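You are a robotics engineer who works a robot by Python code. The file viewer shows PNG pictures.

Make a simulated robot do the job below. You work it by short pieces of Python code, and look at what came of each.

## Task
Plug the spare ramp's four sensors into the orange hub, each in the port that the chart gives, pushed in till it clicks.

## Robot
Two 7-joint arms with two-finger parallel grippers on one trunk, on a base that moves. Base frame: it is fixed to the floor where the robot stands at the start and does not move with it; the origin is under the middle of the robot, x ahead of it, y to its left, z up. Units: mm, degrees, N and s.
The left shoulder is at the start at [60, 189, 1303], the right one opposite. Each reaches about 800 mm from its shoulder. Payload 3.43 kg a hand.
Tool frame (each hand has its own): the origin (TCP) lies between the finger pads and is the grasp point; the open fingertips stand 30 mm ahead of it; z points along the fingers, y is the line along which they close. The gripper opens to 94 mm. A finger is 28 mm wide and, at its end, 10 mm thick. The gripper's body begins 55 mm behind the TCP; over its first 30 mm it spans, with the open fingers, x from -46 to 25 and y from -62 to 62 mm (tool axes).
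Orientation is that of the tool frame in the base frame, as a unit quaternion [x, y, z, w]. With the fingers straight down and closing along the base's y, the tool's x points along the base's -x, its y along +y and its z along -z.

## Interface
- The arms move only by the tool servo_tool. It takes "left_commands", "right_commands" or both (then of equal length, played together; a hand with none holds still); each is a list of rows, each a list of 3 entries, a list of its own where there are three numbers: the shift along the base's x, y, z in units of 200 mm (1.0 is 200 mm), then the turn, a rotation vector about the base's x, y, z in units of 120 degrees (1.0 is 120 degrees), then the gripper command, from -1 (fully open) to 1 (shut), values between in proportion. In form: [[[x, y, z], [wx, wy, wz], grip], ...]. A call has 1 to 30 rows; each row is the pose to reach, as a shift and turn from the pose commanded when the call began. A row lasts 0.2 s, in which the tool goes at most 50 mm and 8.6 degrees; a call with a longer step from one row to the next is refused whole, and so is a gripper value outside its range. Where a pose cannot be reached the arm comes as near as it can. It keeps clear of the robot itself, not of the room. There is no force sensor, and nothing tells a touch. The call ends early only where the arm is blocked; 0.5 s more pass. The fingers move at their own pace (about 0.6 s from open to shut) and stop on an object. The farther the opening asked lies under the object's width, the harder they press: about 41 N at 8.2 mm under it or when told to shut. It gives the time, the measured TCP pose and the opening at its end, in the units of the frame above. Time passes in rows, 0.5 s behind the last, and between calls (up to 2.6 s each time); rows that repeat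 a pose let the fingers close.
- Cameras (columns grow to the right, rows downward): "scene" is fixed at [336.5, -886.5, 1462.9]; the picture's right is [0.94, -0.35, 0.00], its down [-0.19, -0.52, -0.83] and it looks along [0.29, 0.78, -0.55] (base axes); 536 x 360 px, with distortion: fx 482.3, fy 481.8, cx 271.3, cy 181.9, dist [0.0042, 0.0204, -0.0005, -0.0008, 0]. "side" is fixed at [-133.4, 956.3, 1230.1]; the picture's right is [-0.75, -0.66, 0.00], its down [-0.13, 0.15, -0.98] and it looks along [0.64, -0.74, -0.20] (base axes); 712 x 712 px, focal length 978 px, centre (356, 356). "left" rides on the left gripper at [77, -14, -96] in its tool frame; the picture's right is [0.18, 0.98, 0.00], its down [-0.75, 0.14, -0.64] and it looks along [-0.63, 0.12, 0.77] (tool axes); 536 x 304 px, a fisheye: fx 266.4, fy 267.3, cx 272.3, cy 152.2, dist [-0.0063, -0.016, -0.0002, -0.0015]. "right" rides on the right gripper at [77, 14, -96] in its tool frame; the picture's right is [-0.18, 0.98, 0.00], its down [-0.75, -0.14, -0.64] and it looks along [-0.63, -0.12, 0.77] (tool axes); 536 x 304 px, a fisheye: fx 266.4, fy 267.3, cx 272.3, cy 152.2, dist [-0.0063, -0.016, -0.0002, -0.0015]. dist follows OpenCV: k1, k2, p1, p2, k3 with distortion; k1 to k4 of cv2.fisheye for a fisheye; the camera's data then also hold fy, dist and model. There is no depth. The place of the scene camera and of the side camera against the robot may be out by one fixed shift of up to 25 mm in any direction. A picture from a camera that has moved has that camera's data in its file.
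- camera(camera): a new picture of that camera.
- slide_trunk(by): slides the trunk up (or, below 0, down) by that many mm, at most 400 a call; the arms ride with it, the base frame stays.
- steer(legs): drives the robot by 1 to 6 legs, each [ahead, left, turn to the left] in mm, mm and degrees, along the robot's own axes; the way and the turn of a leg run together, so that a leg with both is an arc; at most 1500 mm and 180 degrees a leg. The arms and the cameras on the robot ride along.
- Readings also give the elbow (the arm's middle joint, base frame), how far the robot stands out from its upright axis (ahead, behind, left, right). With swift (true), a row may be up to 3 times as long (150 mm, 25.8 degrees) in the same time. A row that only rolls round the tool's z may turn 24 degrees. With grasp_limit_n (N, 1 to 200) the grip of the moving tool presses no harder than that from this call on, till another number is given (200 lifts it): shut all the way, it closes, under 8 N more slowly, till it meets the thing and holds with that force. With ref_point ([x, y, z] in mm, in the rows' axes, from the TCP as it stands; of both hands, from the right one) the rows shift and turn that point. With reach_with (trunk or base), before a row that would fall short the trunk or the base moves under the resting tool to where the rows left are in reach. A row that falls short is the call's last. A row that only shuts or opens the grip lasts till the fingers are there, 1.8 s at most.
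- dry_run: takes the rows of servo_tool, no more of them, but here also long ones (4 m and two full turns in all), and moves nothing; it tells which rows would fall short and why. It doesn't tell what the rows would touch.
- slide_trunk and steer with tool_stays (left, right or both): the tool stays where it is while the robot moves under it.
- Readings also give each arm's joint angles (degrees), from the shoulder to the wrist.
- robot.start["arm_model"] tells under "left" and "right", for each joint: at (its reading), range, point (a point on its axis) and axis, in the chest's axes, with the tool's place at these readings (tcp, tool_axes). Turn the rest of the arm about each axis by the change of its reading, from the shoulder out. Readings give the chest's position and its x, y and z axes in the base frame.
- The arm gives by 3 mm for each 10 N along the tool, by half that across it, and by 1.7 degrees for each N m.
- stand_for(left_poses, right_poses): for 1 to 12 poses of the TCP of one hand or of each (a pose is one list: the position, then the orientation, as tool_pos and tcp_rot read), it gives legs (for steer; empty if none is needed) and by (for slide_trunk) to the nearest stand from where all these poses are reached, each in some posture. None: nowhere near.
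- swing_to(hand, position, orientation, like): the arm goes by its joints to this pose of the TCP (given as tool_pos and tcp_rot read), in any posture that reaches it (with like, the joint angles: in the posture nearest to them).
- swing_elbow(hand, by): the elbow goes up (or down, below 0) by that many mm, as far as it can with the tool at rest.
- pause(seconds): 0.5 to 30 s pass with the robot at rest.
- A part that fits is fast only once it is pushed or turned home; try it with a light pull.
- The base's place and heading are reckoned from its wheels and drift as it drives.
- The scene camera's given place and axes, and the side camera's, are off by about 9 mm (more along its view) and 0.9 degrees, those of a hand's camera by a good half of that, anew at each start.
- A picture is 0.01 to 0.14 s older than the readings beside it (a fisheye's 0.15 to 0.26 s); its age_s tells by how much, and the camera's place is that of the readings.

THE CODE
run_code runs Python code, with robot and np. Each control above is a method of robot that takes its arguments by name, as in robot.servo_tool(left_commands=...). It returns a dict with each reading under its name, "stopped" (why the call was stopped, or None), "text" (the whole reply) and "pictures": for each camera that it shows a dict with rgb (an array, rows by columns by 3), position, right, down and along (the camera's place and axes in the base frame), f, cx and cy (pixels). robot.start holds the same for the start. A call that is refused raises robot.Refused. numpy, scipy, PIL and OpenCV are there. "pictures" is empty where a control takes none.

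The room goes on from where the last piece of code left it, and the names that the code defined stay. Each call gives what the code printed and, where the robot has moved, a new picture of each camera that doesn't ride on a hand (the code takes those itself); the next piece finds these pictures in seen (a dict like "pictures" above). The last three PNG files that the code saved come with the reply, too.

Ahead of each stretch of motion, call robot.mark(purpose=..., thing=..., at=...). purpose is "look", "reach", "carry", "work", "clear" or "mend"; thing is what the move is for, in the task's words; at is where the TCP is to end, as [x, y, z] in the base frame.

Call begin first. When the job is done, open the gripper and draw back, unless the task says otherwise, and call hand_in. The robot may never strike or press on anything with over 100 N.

Request:
begin()

```text
The code runs in /workdir/runs/start0.
time_s: 0.0
left_tool_pos: [379.4, 163.9, 1181.9]
left_tcp_rot: [-0.001, 1.0, 0.001, -0.001]
left_finger_gap: 94.1
left_joint angles: [-4.4, 14.6, 8.7, 121.4, 0.0, 35.2, 4.4]
left_elbow: [195.8, 177.6, 1586.9]
right_tool_pos: [375.7, -527.3, 1102.2]
right_tcp_rot: [0.0, 1.0, 0.001, -0.002]
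right_finger_gap: 94.0
right_joint angles: [47.0, 42.3, 10.7, 85.4, 0.0, 41.6, -47.1]
right_elbow: [230.4, -376.6, 1488.4]
trunk travel left (down, up): [-875.0, 115.0]
robot x, y, heading: [0.3, -2.3, -0.0]
stands out: [430.0, 230.0, 258.0, 589.0]
chest position: [1.9, -1.7, 1303.0]
chest axes: [[1.0, 0.0, -0.0014], [0.0, 1.0, 0.0011], [0.0014, -0.0011, 1.0]]
at 0 s; pictures: scene, side
```

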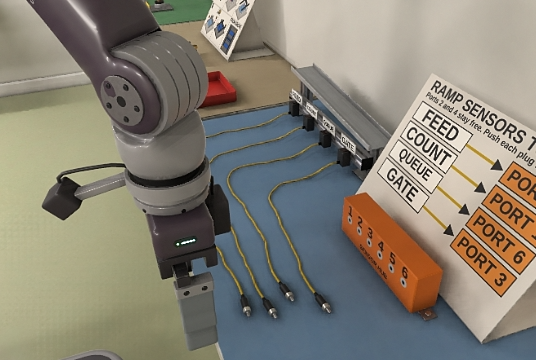

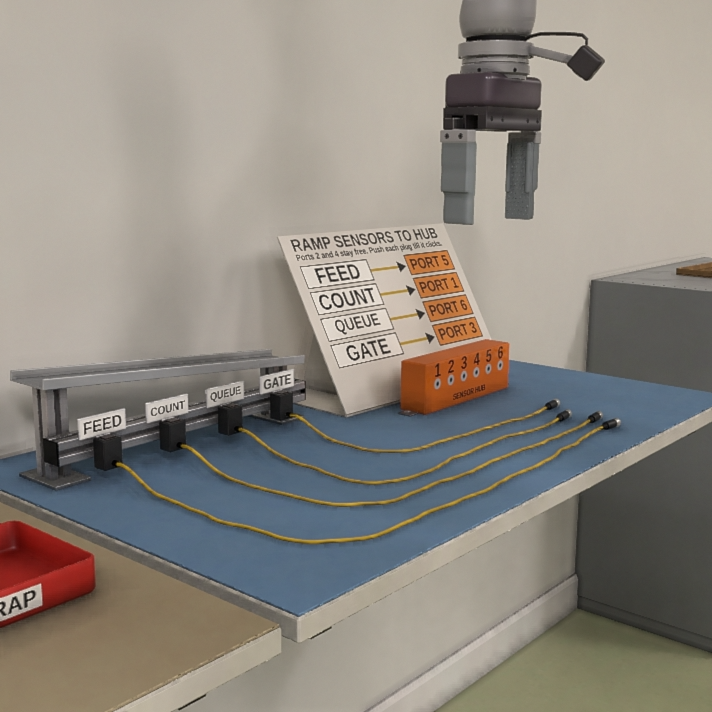

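```python
import cv2, json
from PIL import Image
print(robot.start.keys())
print(robot.start['arm_model'])
P={}
for c in ['scene','side','left','right']:
    r=robot.camera(camera=c)
    P[c]=r['pictures'][c]
    print(c,{k:v for k,v in P[c].items() if k!='rgb'})
def save(p,name,box=None,s=2):
    im=Image.fromarray(p['rgb'] if isinstance(p,dict) else p)
    if box: im=im.crop(box)
    im=im.resize((int(im.width*s),int(im.height*s)),Image.BICUBIC)
    im.save(name)
save(P['scene'],'a.png',s=3)
save(P['side'],'b.png',(260,200,660,480),4)
Image.fromarray(np.vstack([P['left']['rgb'],P['right']['rgb']])).resize((1072,1216),Image.BICUBIC).save('c.png')
```

```text
dict_keys(['stopped', 'text', 'time_s', 'left_tool_pos', 'left_tcp_rot', 'left_finger_gap', 'left_joint angles', 'left_elbow', 'right_tool_pos', 'right_tcp_rot', 'right_finger_gap', 'right_joint angles', 'right_elbow', 'trunk travel left (down, up)', 'robot x, y, heading', 'stands out', 'chest position', 'chest axes', 'pictures', 'arm_model'])
{'left': {'at': [-4.41, 14.64, 8.74, 121.4, 0.0, 35.2, 4.41], 'range': [[-129.0, 129.0], [-18.0, 155.0], [-26.0, 95.0], [2.0, 147.0], [-164.0, 164.0], [-115.0, 55.0], [-172.0, 172.0]], 'point': [[58.3, 190.2, -99.7], [58.2, 190.3, 0.3], [98.0, 187.4, 153.9], [192.4, 180.2, 286.0], [270.5, 174.1, 235.4], [376.4, 165.8, 85.3], [376.5, 165.7, 15.3]], 'axis': [[-0.0014, 0.0011, 1.0], [0.0769, 0.997, -0.001], [0.0769, 0.997, -0.001], [0.0769, 0.997, -0.001], [-0.576, 0.0453, 0.8162], [0.0769, 0.997, -0.001], [-0.0016, 0.0012, 1.0]], 'slides': [False, False, False, False, False, False, False], 'tcp': [376.8, 165.6, -119.7], 'tool_axes': [[-1.0, 0.0, -0.0016], [0.0, 1.0, -0.0012], [0.0016, -0.0012, -1.0]]}, 'right': {'at': [47.05, 42.3, 10.71, 85.37, 0.01, 41.6, -47.05], 'range': [[-129.0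, 129.0], [-18.0, 155.0], [-26.0, 95.0], [2.0, 147.0], [-164.0, 164.0], [-115.0, 55.0], [-172.0, 172.0]], 'point': [[58.3, -187.5, -99.3], [58.2, -187.4, 0.7], [130.8, -265.5, 118.3], [231.4, -373.5, 186.4], [288.3, -434.6, 144.9], [371.7, -524.1, 7.6], [371.8, -524.2, -62.4]], 'axis': [[0.0014, -0.0011, -1.0], [0.7319, 0.6814, 0.0003], [0.7319, 0.6814, 0.0003], [0.7319, 0.6814, 0.0003], [0.4536, -0.487, -0.7464], [0.732, 0.6813, 0.0004], [0.0017, -0.0013, -1.0]], 'slides': [False, False, False, False, False, False, False], 'tcp': [372.0, -524.4, -197.4], 'tool_axes': [[-1.0, 0.0, -0.0017], [0.0, 1.0, -0.0013], [0.0017, -0.0013, -1.0]]}}
scene {'position': array([ 336.5, -886.5, 1462.9]), 'right': array([ 0.9377, -0.3475,  0.    ]), 'down': array([-0.1921, -0.5183, -0.8333]), 'along': array([ 0.2896,  0.7814, -0.5528]), 'f': 482.3, 'cx': 271.3, 'cy': 181.9, 'fy': 481.8, 'dist': array([ 0.0042,  0.0204, -0.0005, -0.0008,  0.    ]), 'model': 'radial', 'age_s': 0.072}
side {'position': array([-133.4,  956.3, 1230.1]), 'right': array([-0.7548, -0.6559,  0.    ]), 'down': array([-0.1326,  0.1526, -0.9794]), 'along': array([ 0.6424, -0.7393, -0.2021]), 'f': 978.1, 'cx': 356.0, 'cy': 356.0, 'age_s': 0.034}
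left {'position': array([ 305.4,  147.1, 1279.6]), 'right': array([-0.1853,  0.9827,  0.0014]), 'down': array([0.7539, 0.1412, 0.6417]), 'along': array([ 0.6304,  0.12  , -0.767 ]), 'f': 266.4, 'cx': 272.3, 'cy': 152.2, 'fy': 267.3, 'dist': array([-0.0063, -0.016 , -0.0002, -0.0015]), 'model': 'fisheye', 'age_s': 0.235}
right {'position': array([ 298.2, -512.9, 1198.9]), 'right': array([ 1.838e-01,  9.830e-01, -6.000e-04]), 'down': array([ 0.7542, -0.1407,  0.6414]), 'along': array([ 0.6304, -0.1183, -0.7672]), 'f': 266.4, 'cx': 272.3, 'cy': 152.2, 'fy': 267.3, 'dist': array([-0.0063, -0.016 , -0.0002, -0.0015]), 'model': 'fisheye', 'age_s': 0.253}
at 0 s; pictures: a.png, b.png, c.png
```

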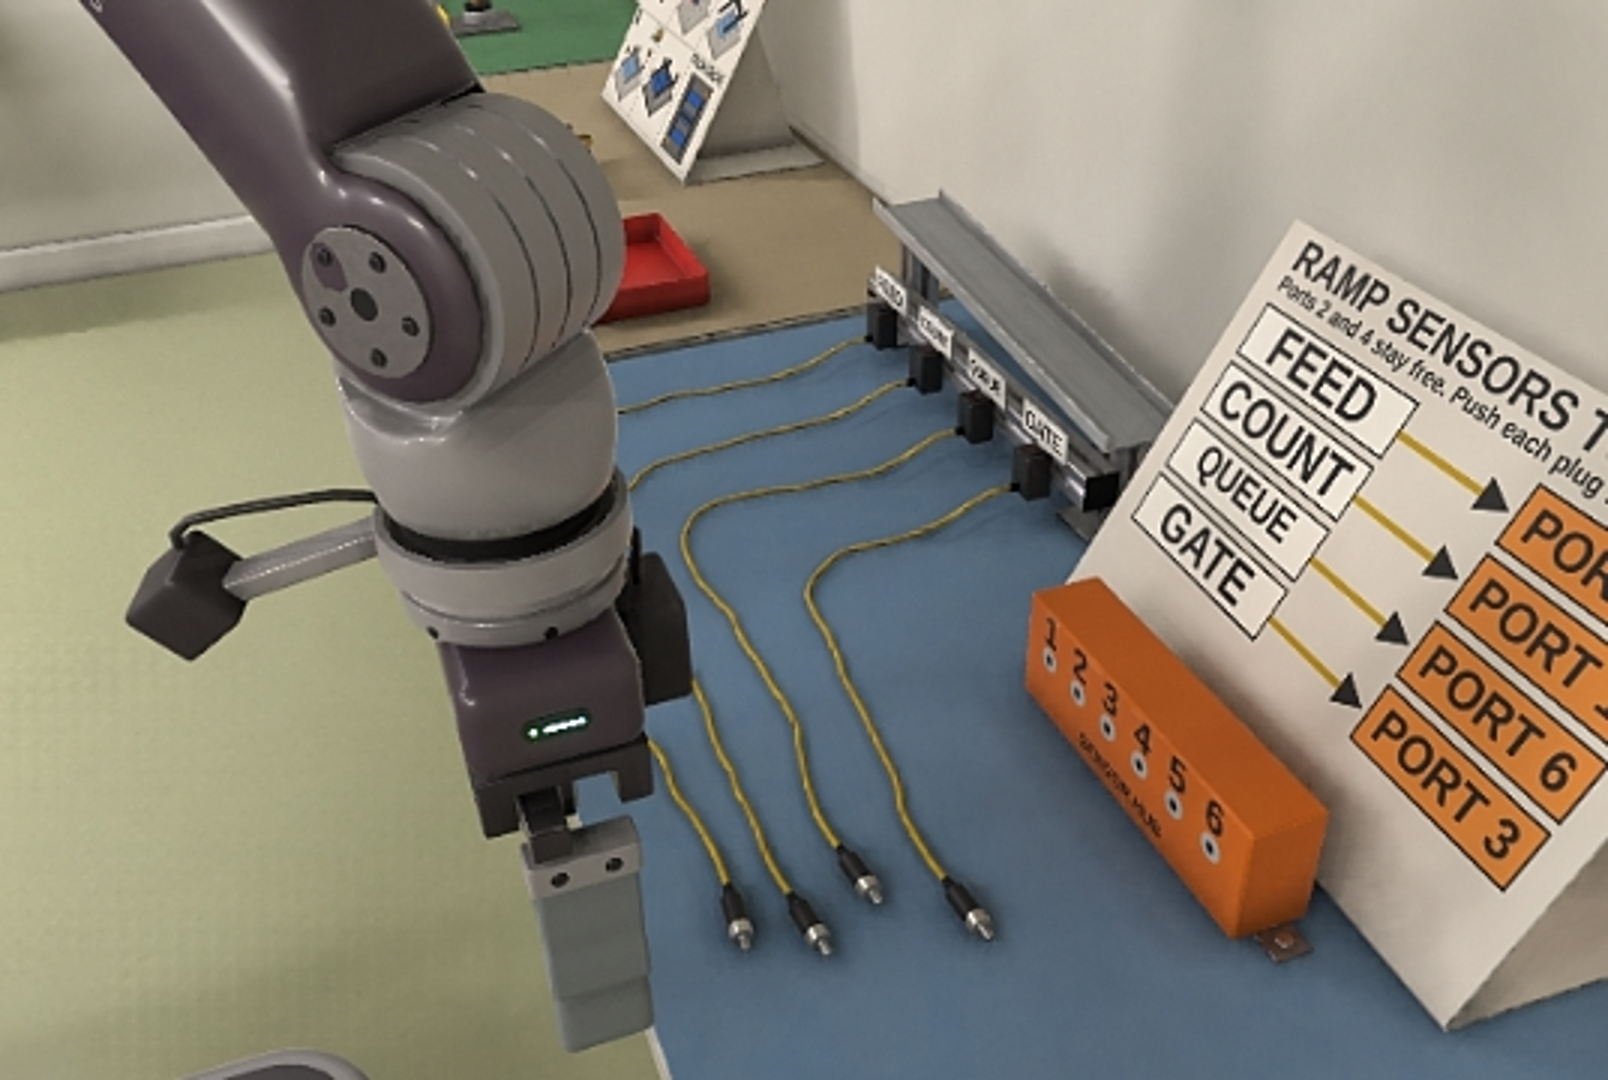

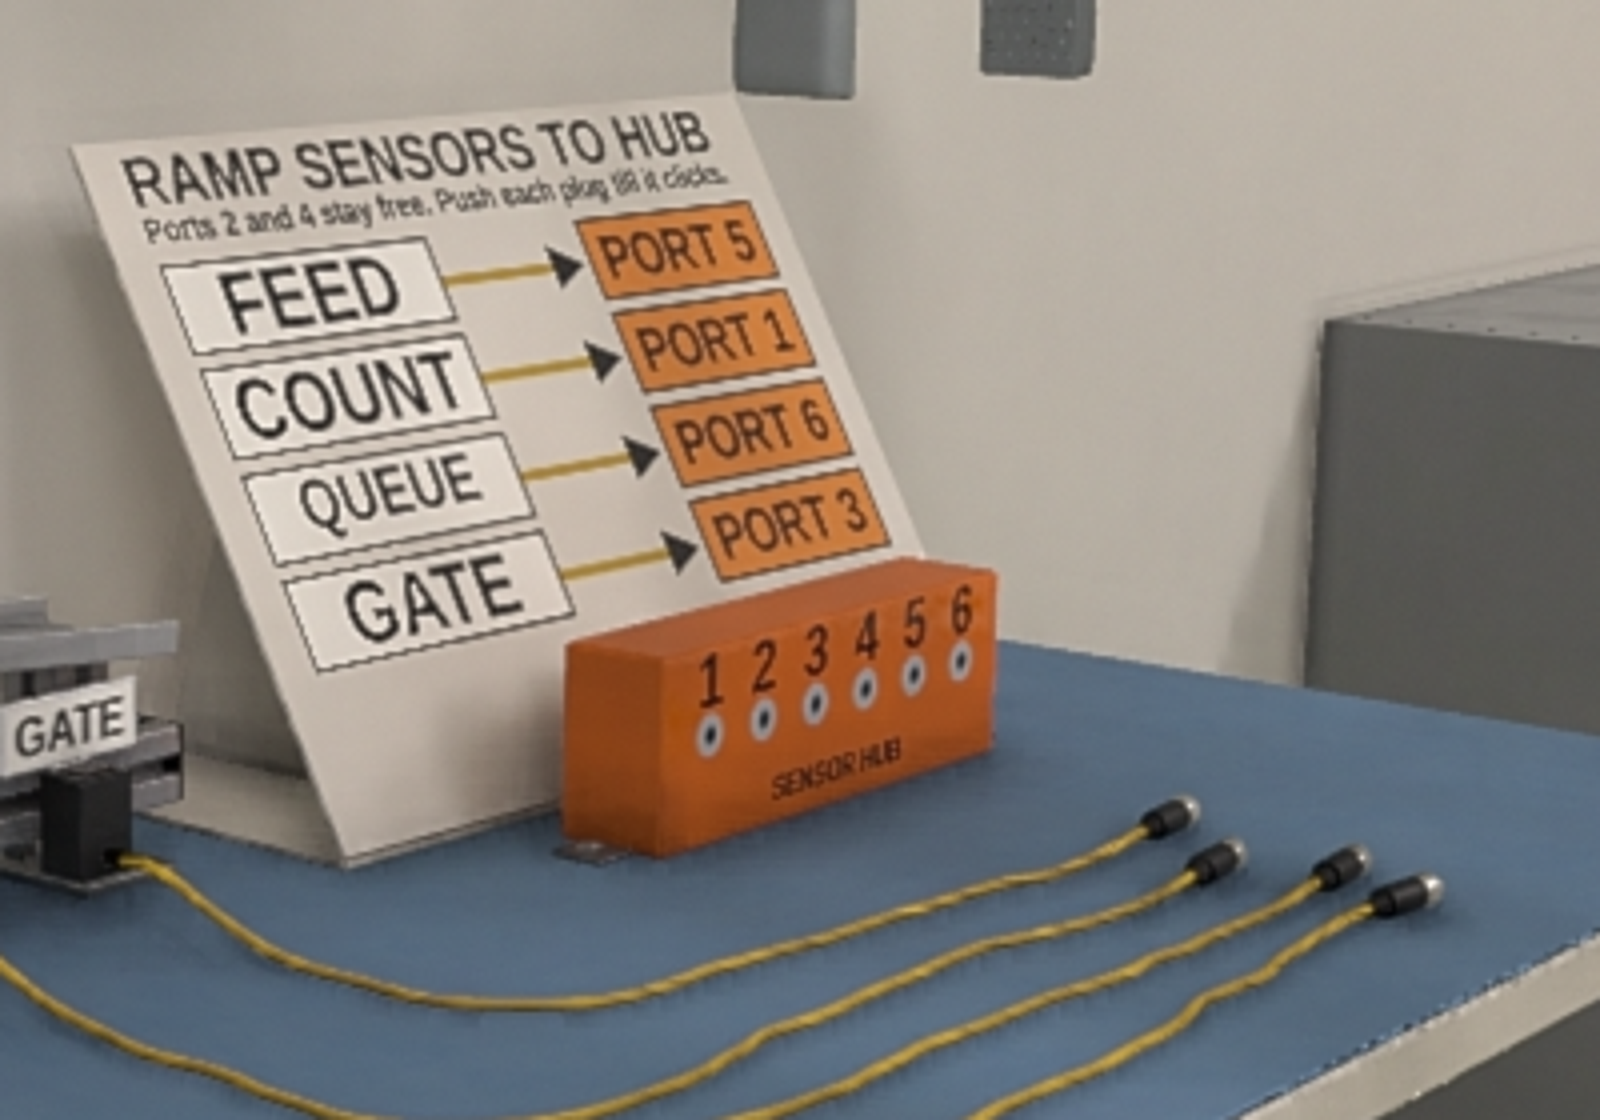

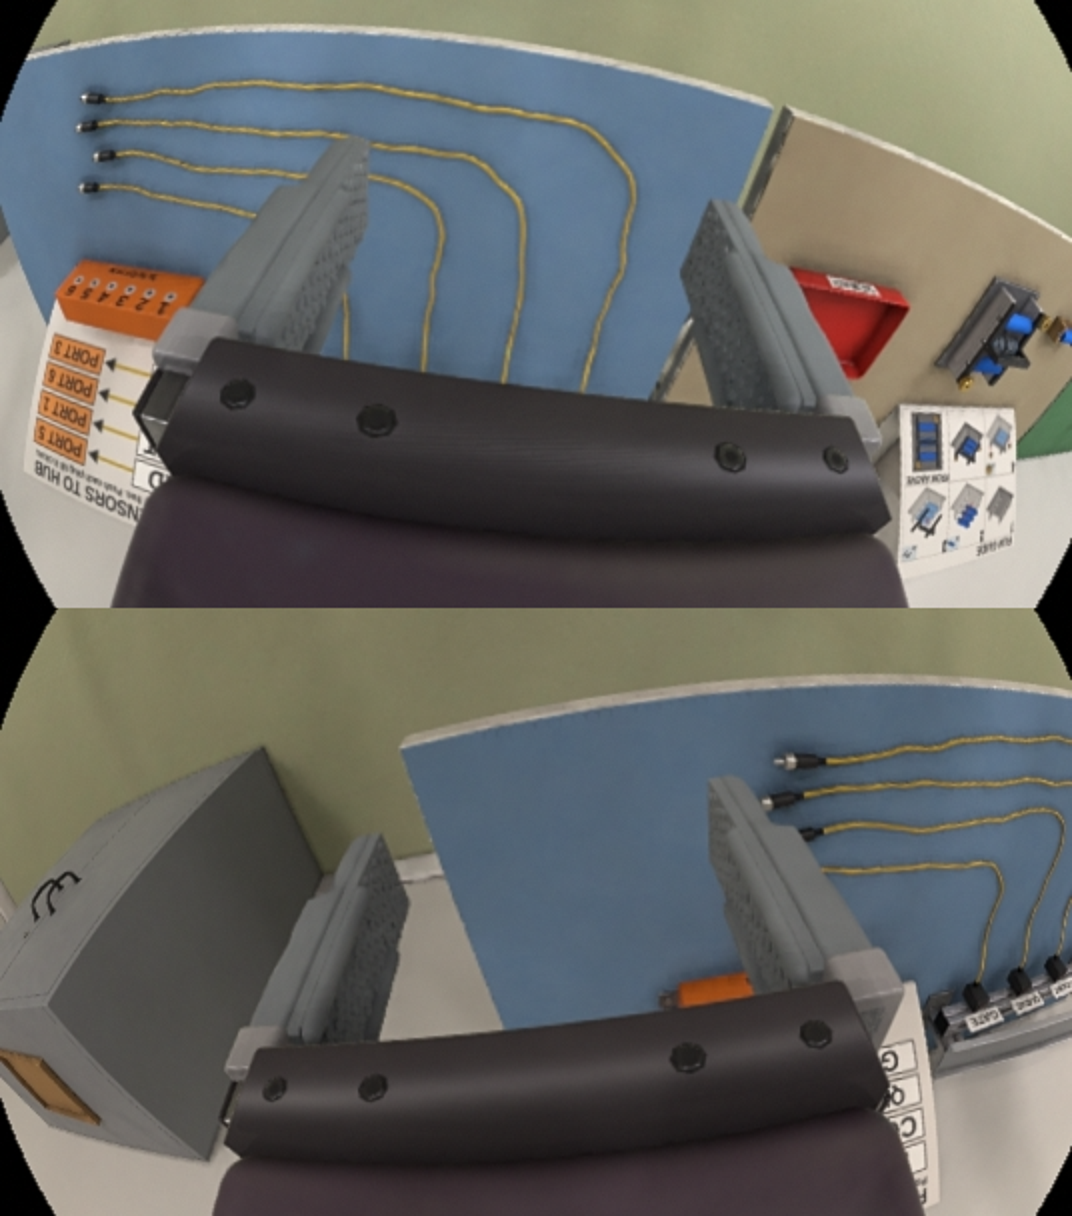

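```python
def ray(p,u,v):
    fx=p['f'];fy=p.get('fy',fx)
    K=np.array([[fx,0,p['cx']],[0,fy,p['cy']],[0,0,1.]])
    pt=np.array([[[u,v]]],float)
    m=p.get('model')
    if m=='fisheye':
        xd=(u-p['cx'])/fx; yd=(v-p['cy'])/fy
        td=np.hypot(xd,yd); k=p['dist']; t=td
        for _ in range(30):
            t=t-(t*(1+k[0]*t**2+k[1]*t**4+k[2]*t**6+k[3]*t**8)-td)/(1+3*k[0]*t**2+5*k[1]*t**4+7*k[2]*t**6+9*k[3]*t**8)
        d=np.array([np.sin(t)*xd/max(td,1e-9),np.sin(t)*yd/max(td,1e-9),np.cos(t)])
    elif m=='radial':
        x,y=cv2.undistortPoints(pt,K,np.array(p['dist']))[0,0]; d=np.array([x,y,1.])
    else:
        d=np.array([(u-p['cx'])/fx,(v-p['cy'])/fy,1.])
    w=d[0]*p['right']+d[1]*p['down']+d[2]*p['along']
    return np.array(p['position'],float),w/np.linalg.norm(w)
def proj(p,X):
    X=np.asarray(X,float)-p['position']
    c=np.array([X@p['right'],X@p['down'],X@p['along']])
    fx=p['f'];fy=p.get('fy',fx);m=p.get('model')
    if m=='fisheye':
        r=np.hypot(c[0],c[1]);t=np.arctan2(r,c[2]);k=p['dist']
        td=t*(1+k[0]*t**2+k[1]*t**4+k[2]*t**6+k[3]*t**8)
        return np.array([p['cx']+fx*td*c[0]/r,p['cy']+fy*td*c[1]/r])
    x,y=c[0]/c[2],c[1]/c[2]
    if m=='radial':
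        k1,k2,p1,p2,k3=p['dist'];r2=x*x+y*y;q=1+k1*r2+k2*r2**2+k3*r2**3
        x,y=x*q+2*p1*x*y+p2*(r2+2*x*x),y*q+p1*(r2+2*y*y)+2*p2*x*y
    return np.array([p['cx']+fx*x,p['cy']+fy*y])
def tri(*obs):
    A=np.zeros((3,3));b=np.zeros(3);R=[]
    for p,u,v in obs:
        o,d=ray(p,u,v);M=np.eye(3)-np.outer(d,d);A+=M;b+=M@o;R.append((o,M))
    X=np.linalg.solve(A,b)
    return X,[round(float(np.linalg.norm(M@(X-o))),1) for o,M in R]
def onz(p,u,v,z):
    o,d=ray(p,u,v);return o+d*(z-o[2])/d[2]
def zoom(p,name,box,s=8,grid=10):
    from PIL import ImageDraw
    rgb=p['rgb'] if isinstance(p,dict) else p
    im=Image.fromarray(rgb).crop(box).resize((int((box[2]-box[0])*s),int((box[3]-box[1])*s)),Image.BICUBIC)
    d=ImageDraw.Draw(im)
    if grid:
        for u in range((box[0]//grid+1)*grid,box[2],grid):
            x=(u-box[0]+.5)*s; d.line([(x,0),(x,10)],fill=(255,0,0)); d.text((x+2,10),str(u),fill=(255,0,0))
        for v in range((box[1]//grid+1)*grid,box[3],grid):
            y=(v-box[1]+.5)*s; d.line([(0,y),(10,y)],fill=(255,0,0)); d.text((12,y-5),str(v),fill=(255,0,0))
    if name: im.save(name)
    return im
np.set_printoptions(precision=1,suppress=True)
zoom(P['scene'],'a.png',(230,180,450,330),7)
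zoom(P['side'],'b.png',(390,330,630,440),7)
zoom(P['left'],'c.png',(10,20,130,180),8)
```

```text
at 0 s; pictures: a.png, b.png, c.png
```

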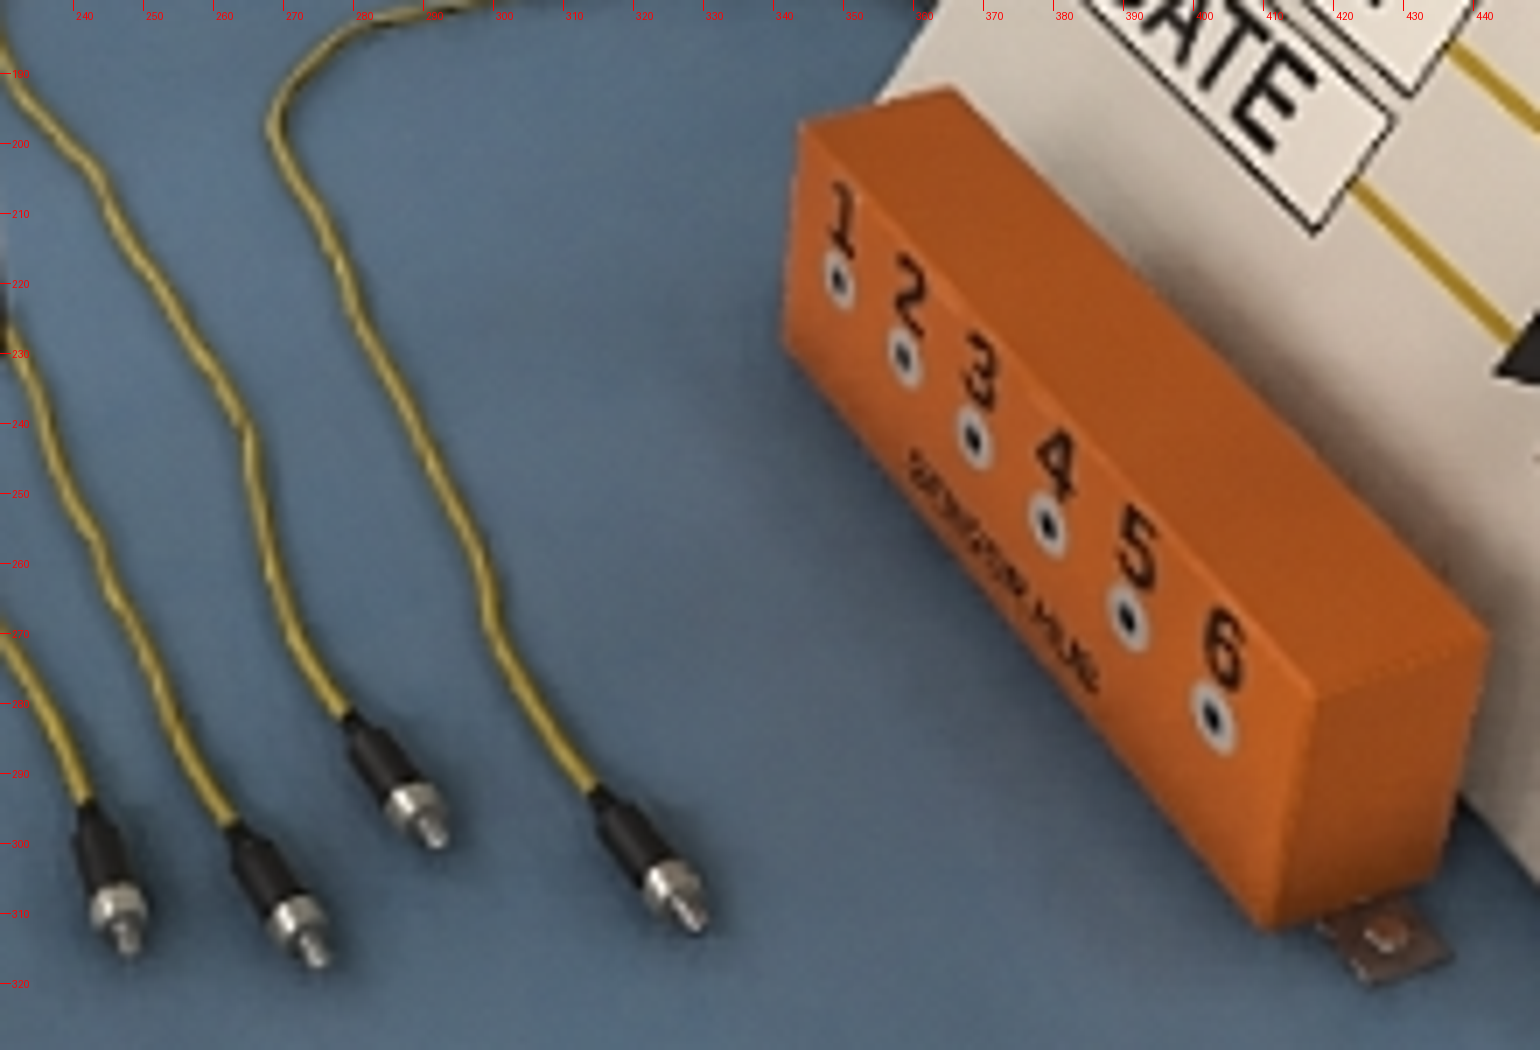

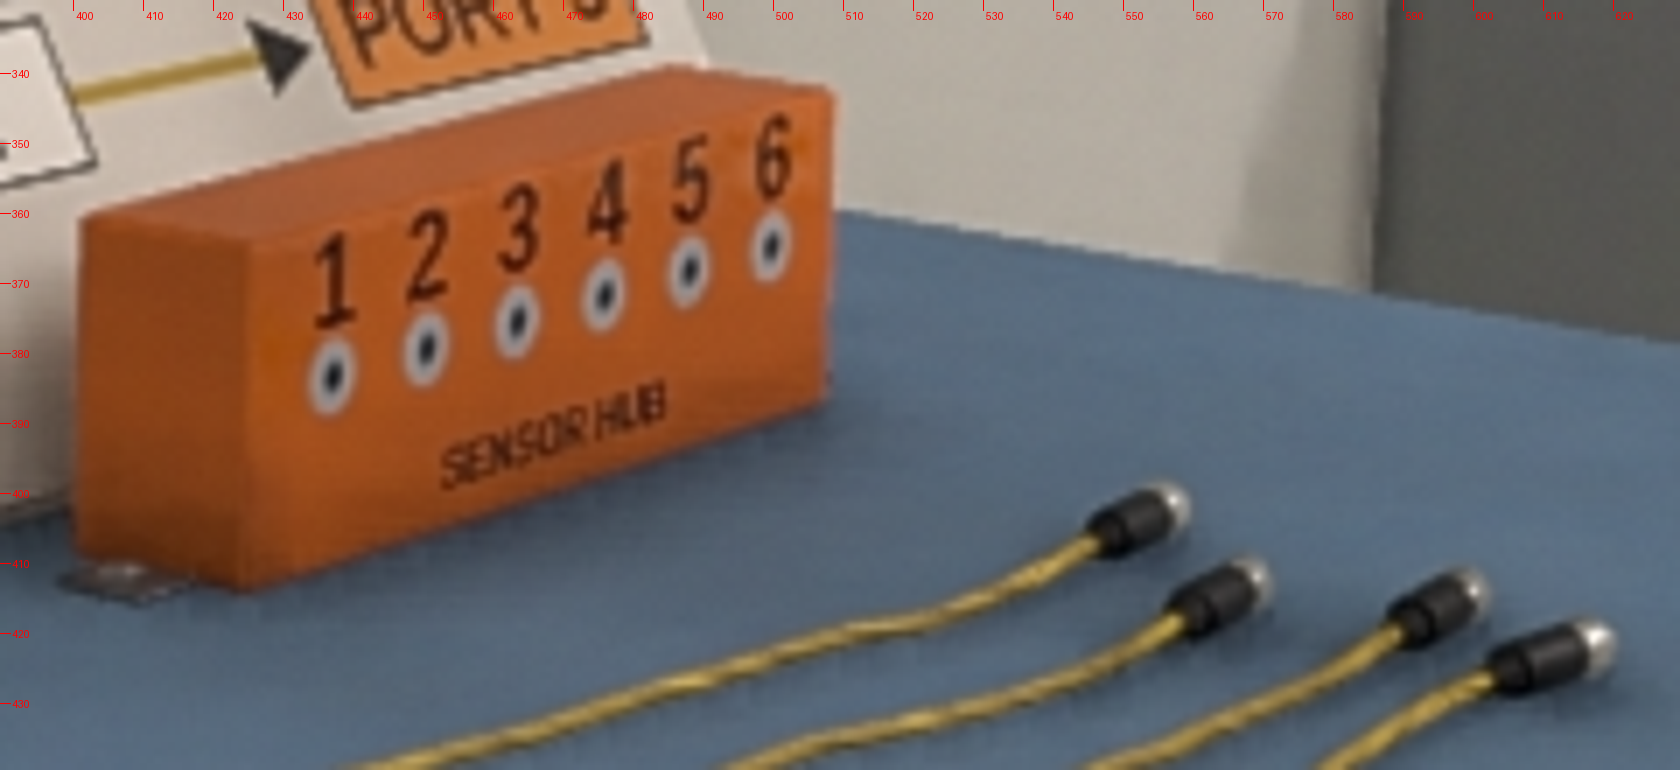

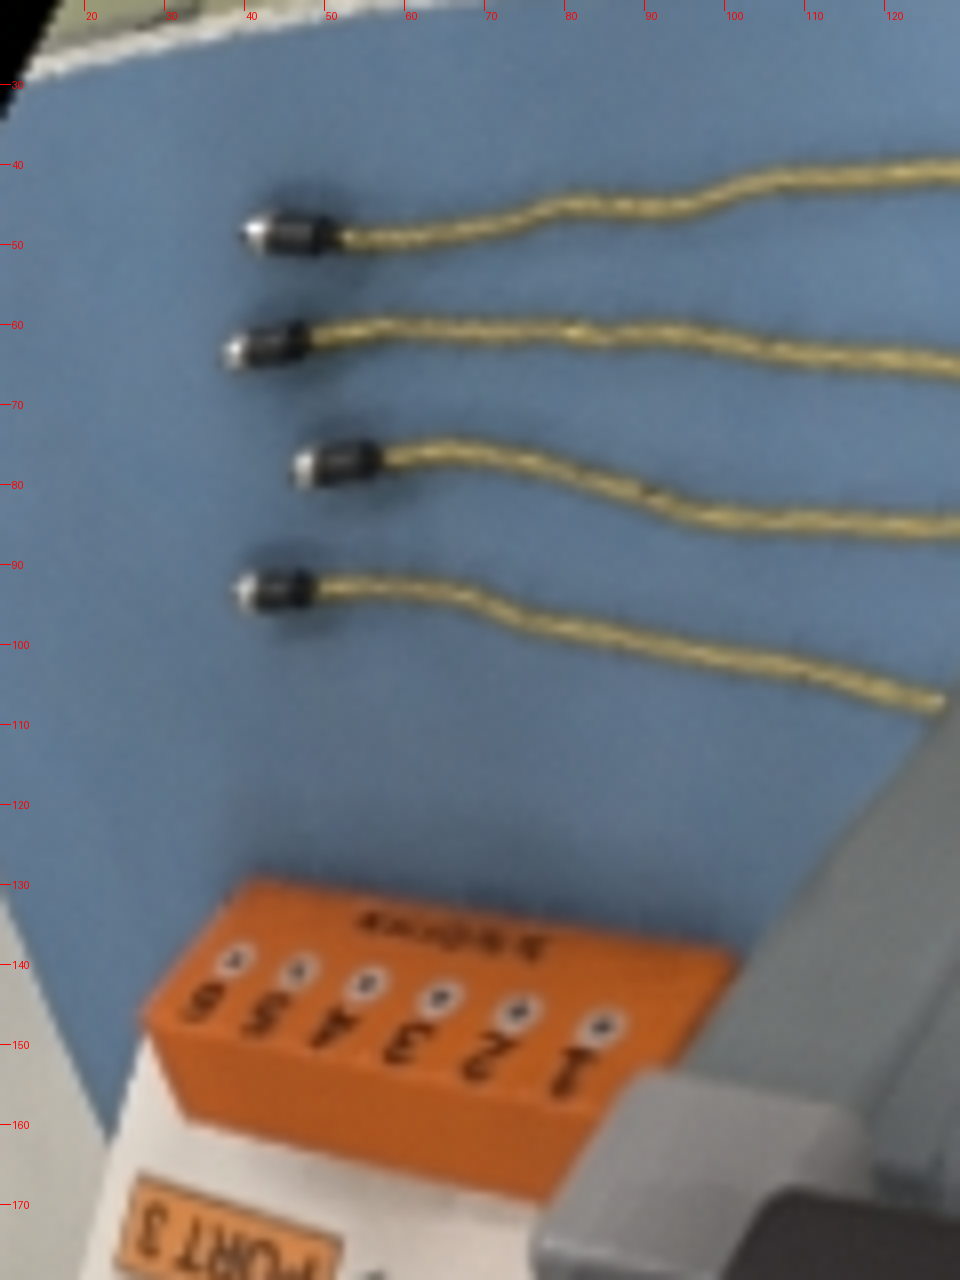

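```python
def Z(box,s): return lambda X,Y:(box[0]+X/s-.5,box[1]+Y/s-.5)
zs=Z((230,180),7);zd=Z((390,330),7);zl=Z((10,20),8)
O={}
for i,(a,b,c) in enumerate(zip([(840,280),(904,357),(974,438),(1048,524),(1128,618),(1213,718)],[(333,377),(427,348),(518,322),(605,295),(690,270),(771,247)],[(602,1027),(519,1012),(440,998),(367,984),(298,971),(234,960)])):
    O['p%d'%(i+1)]={'scene':zs(*a),'side':zd(*b),'left':zl(*c)}
N=['FEED','COUNT','QUEUE','GATE']
for n,a,b,c in zip(N,[(86,802),(232,825),(345,714),(594,792)],[(1492,678),(1398,630),(1180,618),(1098,543)],[(340,238),(310,337),(382,457),(316,587)]):
    O[n+'_b']={'scene':zs(*a),'side':zd(*b),'left':zl(*c)}
for n,a,b,c in zip(N,[(119,908),(298,918),(414,806),(672,888)],[(1592,647),(1465,592),(1246,582),(1165,507)],[(258,232),(236,352),(307,468),(249,591)]):
    O[n+'_c']={'scene':zs(*a),'side':zd(*b),'left':zl(*c)}
O['hubTR']={'scene':zs(1316,697),'side':zd(834,94),'left':zl(141,1014)}
O['hubBR']={'scene':zs(1272,936),'side':zd(828,402),'left':zl(256,877)}
O['hubTL']={'scene':zs(800,123),'side':zd(250,243)}
O['hubBL']={'scene':zs(783,343),'side':zd(244,594),'left':zl(738,955)}
O['hubTRb']={'scene':zs(1491,632),'side':zd(680,63),'left':zl(186,1117)}
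O['hubTLb']={'scene':zs(950,85),'side':zd(80,217)}
for k,o in O.items():
    print(k,*tri(*[(P[c],*uv) for c,uv in o.items()]))
zoom(P['right'],'a.png',(320,20,536,230),6)
zoom(P['side'],'b.png',(0,340,360,660),4,20)
zoom(P['scene'],'c.png',(190,50,400,200),6)
```

```text
p1 [ 731.9 -239.2  875.2] [8.7, 10.0, 18.1]
p2 [ 732.3 -275.2  875.2] [8.6, 10.2, 18.1]
p3 [ 732.9 -311.4  875.1] [8.9, 9.9, 18.2]
p4 [ 733.4 -347.5  875.1] [9.1, 10.1, 18.5]
p5 [ 734.  -384.1  875. ] [9.1, 10.0, 18.6]
p6 [ 734.8 -420.5  874.8] [9.1, 9.8, 18.4]
FEED_b [ 487.9 -311.7  836.8] [6.6, 9.2, 13.7]
COUNT_b [ 519.1 -332.   837. ] [6.5, 10.0, 14.6]
QUEUE_b [ 557.9 -308.   837.6] [6.8, 9.8, 15.1]
GATE_b [ 605.5 -355.   836.6] [7.6, 9.7, 16.2]
FEED_c [ 484.1 -348.4  837.4] [7.0, 8.3, 13.7]
COUNT_c [ 522.7 -367.7  838.4] [7.1, 8.9, 14.7]
QUEUE_c [ 562.2 -344.   837.9] [7.0, 9.5, 15.2]
GATE_c [ 609.1 -390.9  837.3] [8.3, 9.7, 16.9]
hubTR [ 737.2 -449.5  907.5] [9.4, 9.8, 18.7]
hubBR [ 737.8 -450.6  829.6] [10.4, 9.9, 19.4]
hubTL [ 739.8 -210.8  915.9] [1.9, 1.9]
hubBL [ 733.3 -209.9  831.1] [8.1, 10.4, 17.8]
hubTRb [ 783.4 -448.8  909.4] [11.1, 9.2, 19.7]
hubTLb [ 787.2 -210.3  915.9] [0.9, 0.9]
at 0 s; pictures: a.png, b.png, c.png
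```

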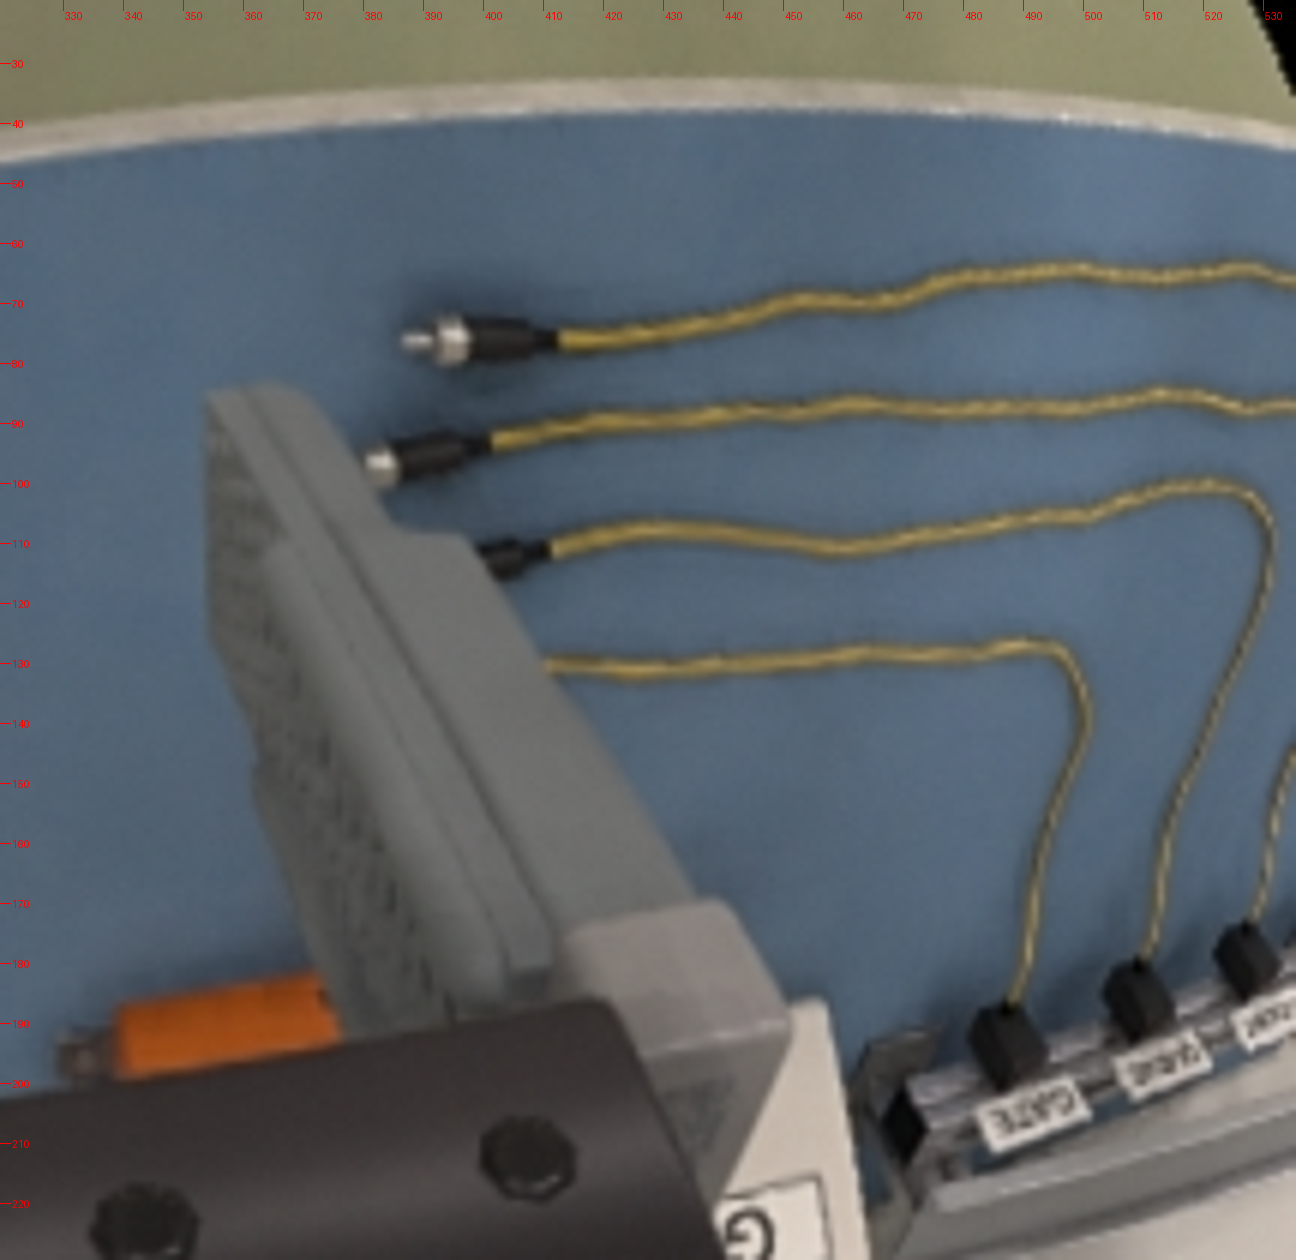

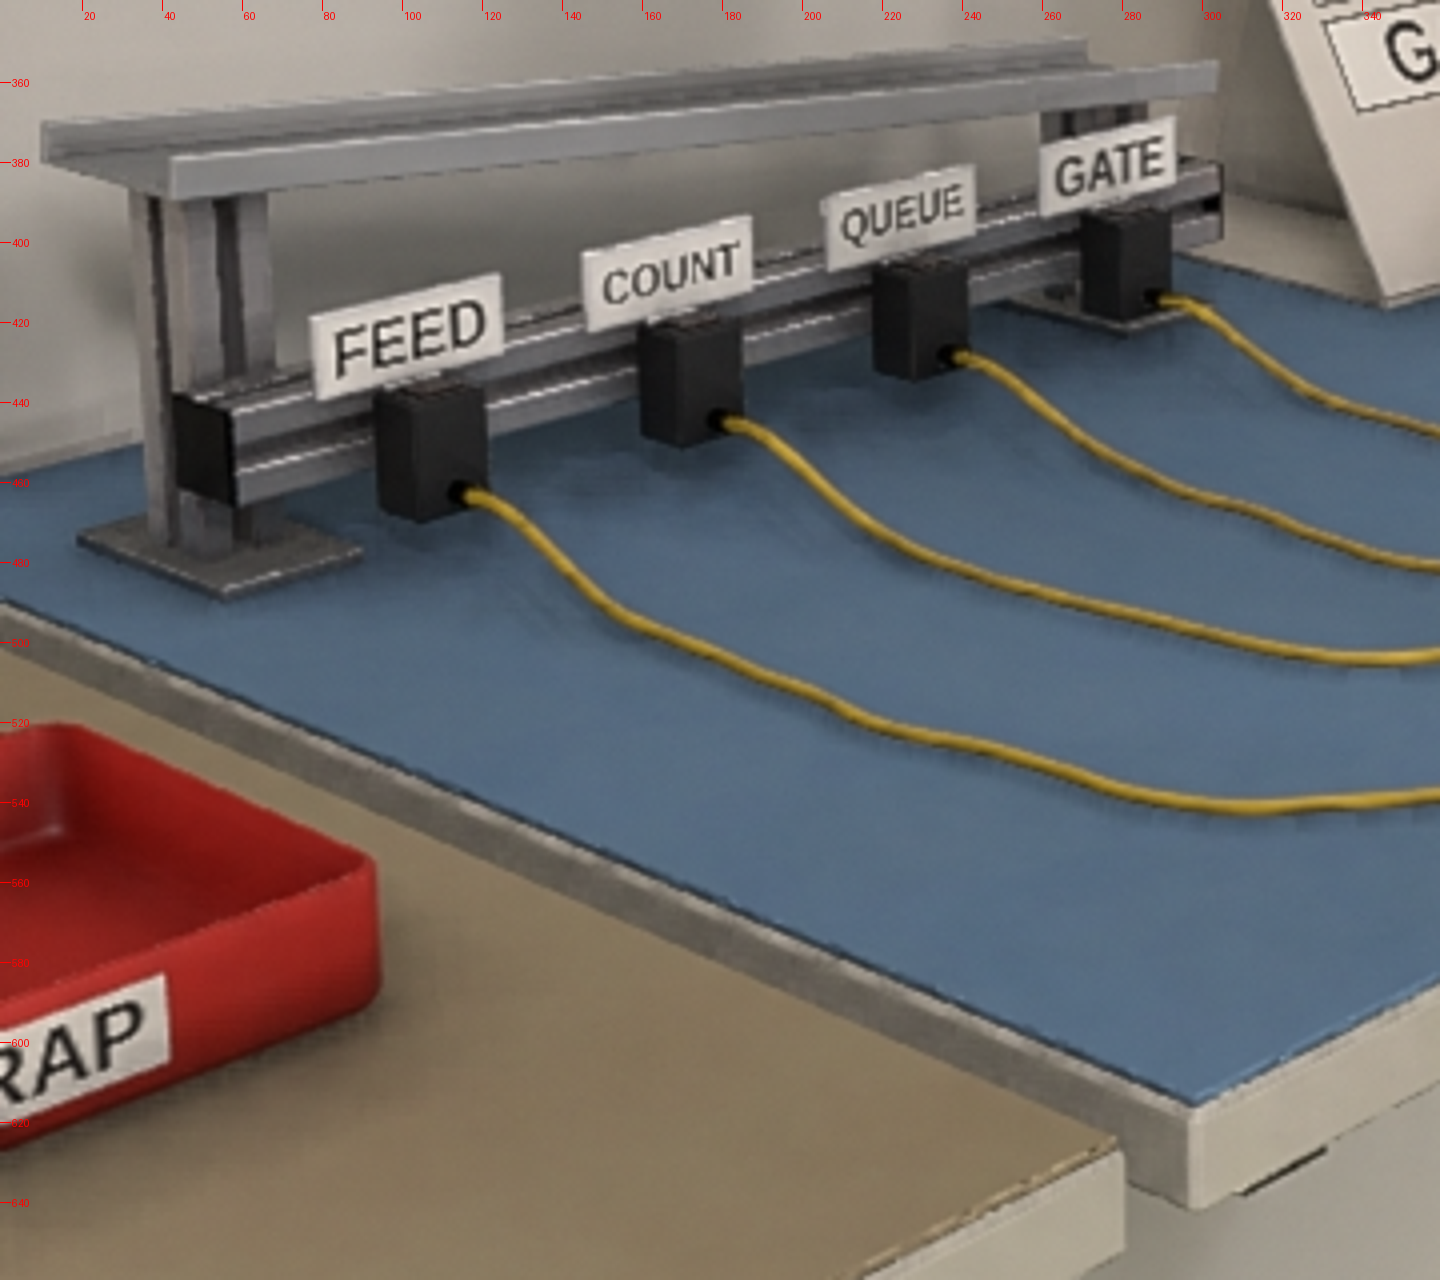

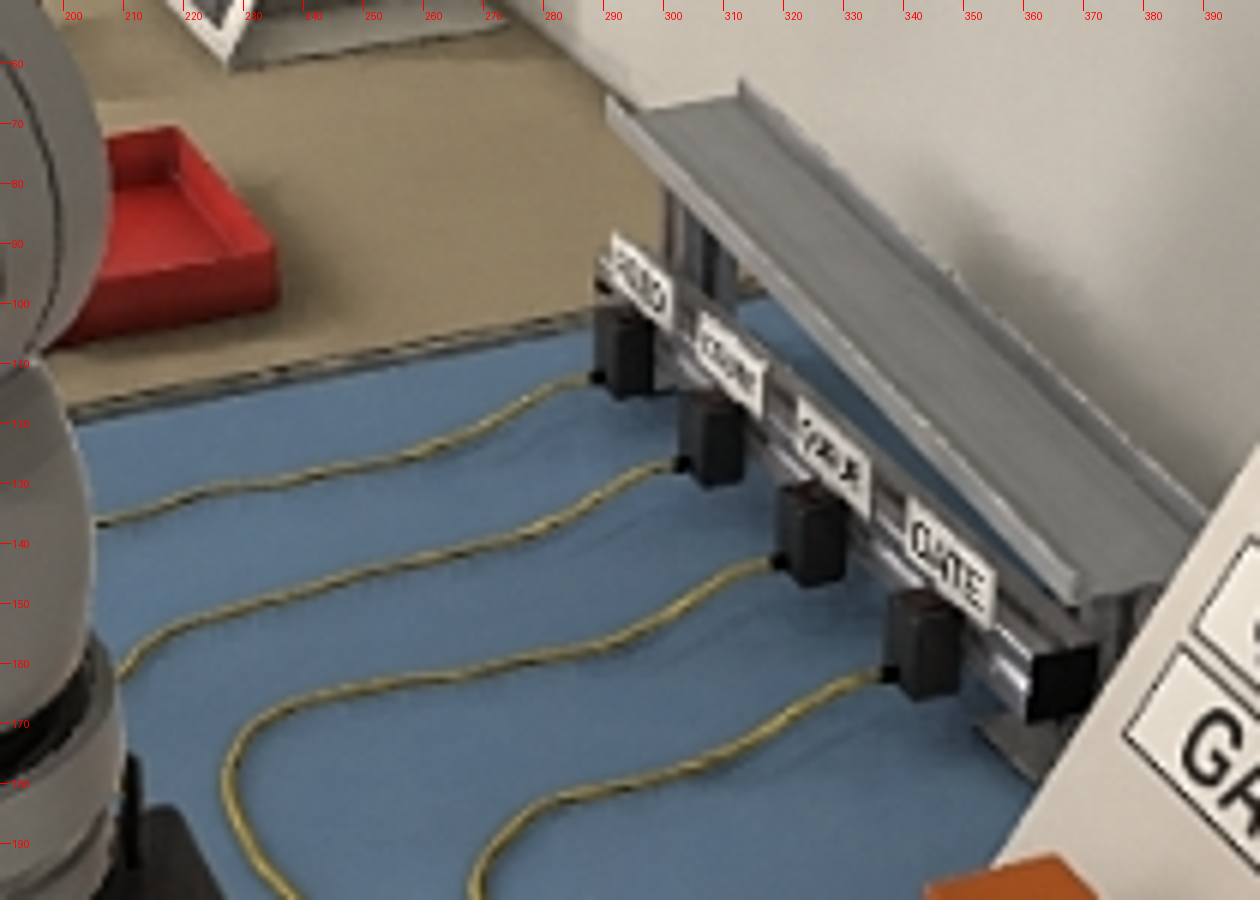

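```python
from scipy.spatial.transform import Rotation as Rot
from PIL import ImageDraw
S0=robot.start
def pose(r,h): return np.array(r[h+'_tool_pos'],float),Rot.from_quat(r[h+'_tcp_rot']).as_matrix()
def fingerpts(gap):
    return {(sx,sy,k):np.array([sx*14,sy*(gap/2+(10 if k else 0)),30.]) for sx in(-1,1) for sy in(-1,1) for k in (0,1)}
def overlay(p,box,s,pts,name=None,grid=10):
    im=zoom(p,None,box,s,grid);d=ImageDraw.Draw(im)
    for X in pts:
        u,v=proj(p,X);x=(u-box[0]+.5)*s;y=(v-box[1]+.5)*s
        d.ellipse([x-3,y-3,x+3,y+3],outline=(255,0,255))
    if name: im.save(name)
    return im
tl,Rl=pose(S0,'left');tr,Rr=pose(S0,'right')
fp=fingerpts(94)
overlay(P['side'],(420,60,620,250),6,[tl+Rl@v for v in fp.values()],'a.png')
overlay(P['scene'],(130,200,260,360),7,[tr+Rr@v for v in fp.values()],'b.png')
overlay(P['right'],(90,60,470,280),4,[tr+Rr@v for v in fp.values()],'c.png')
```

```text
at 0 s; pictures: a.png, b.png, c.png
```

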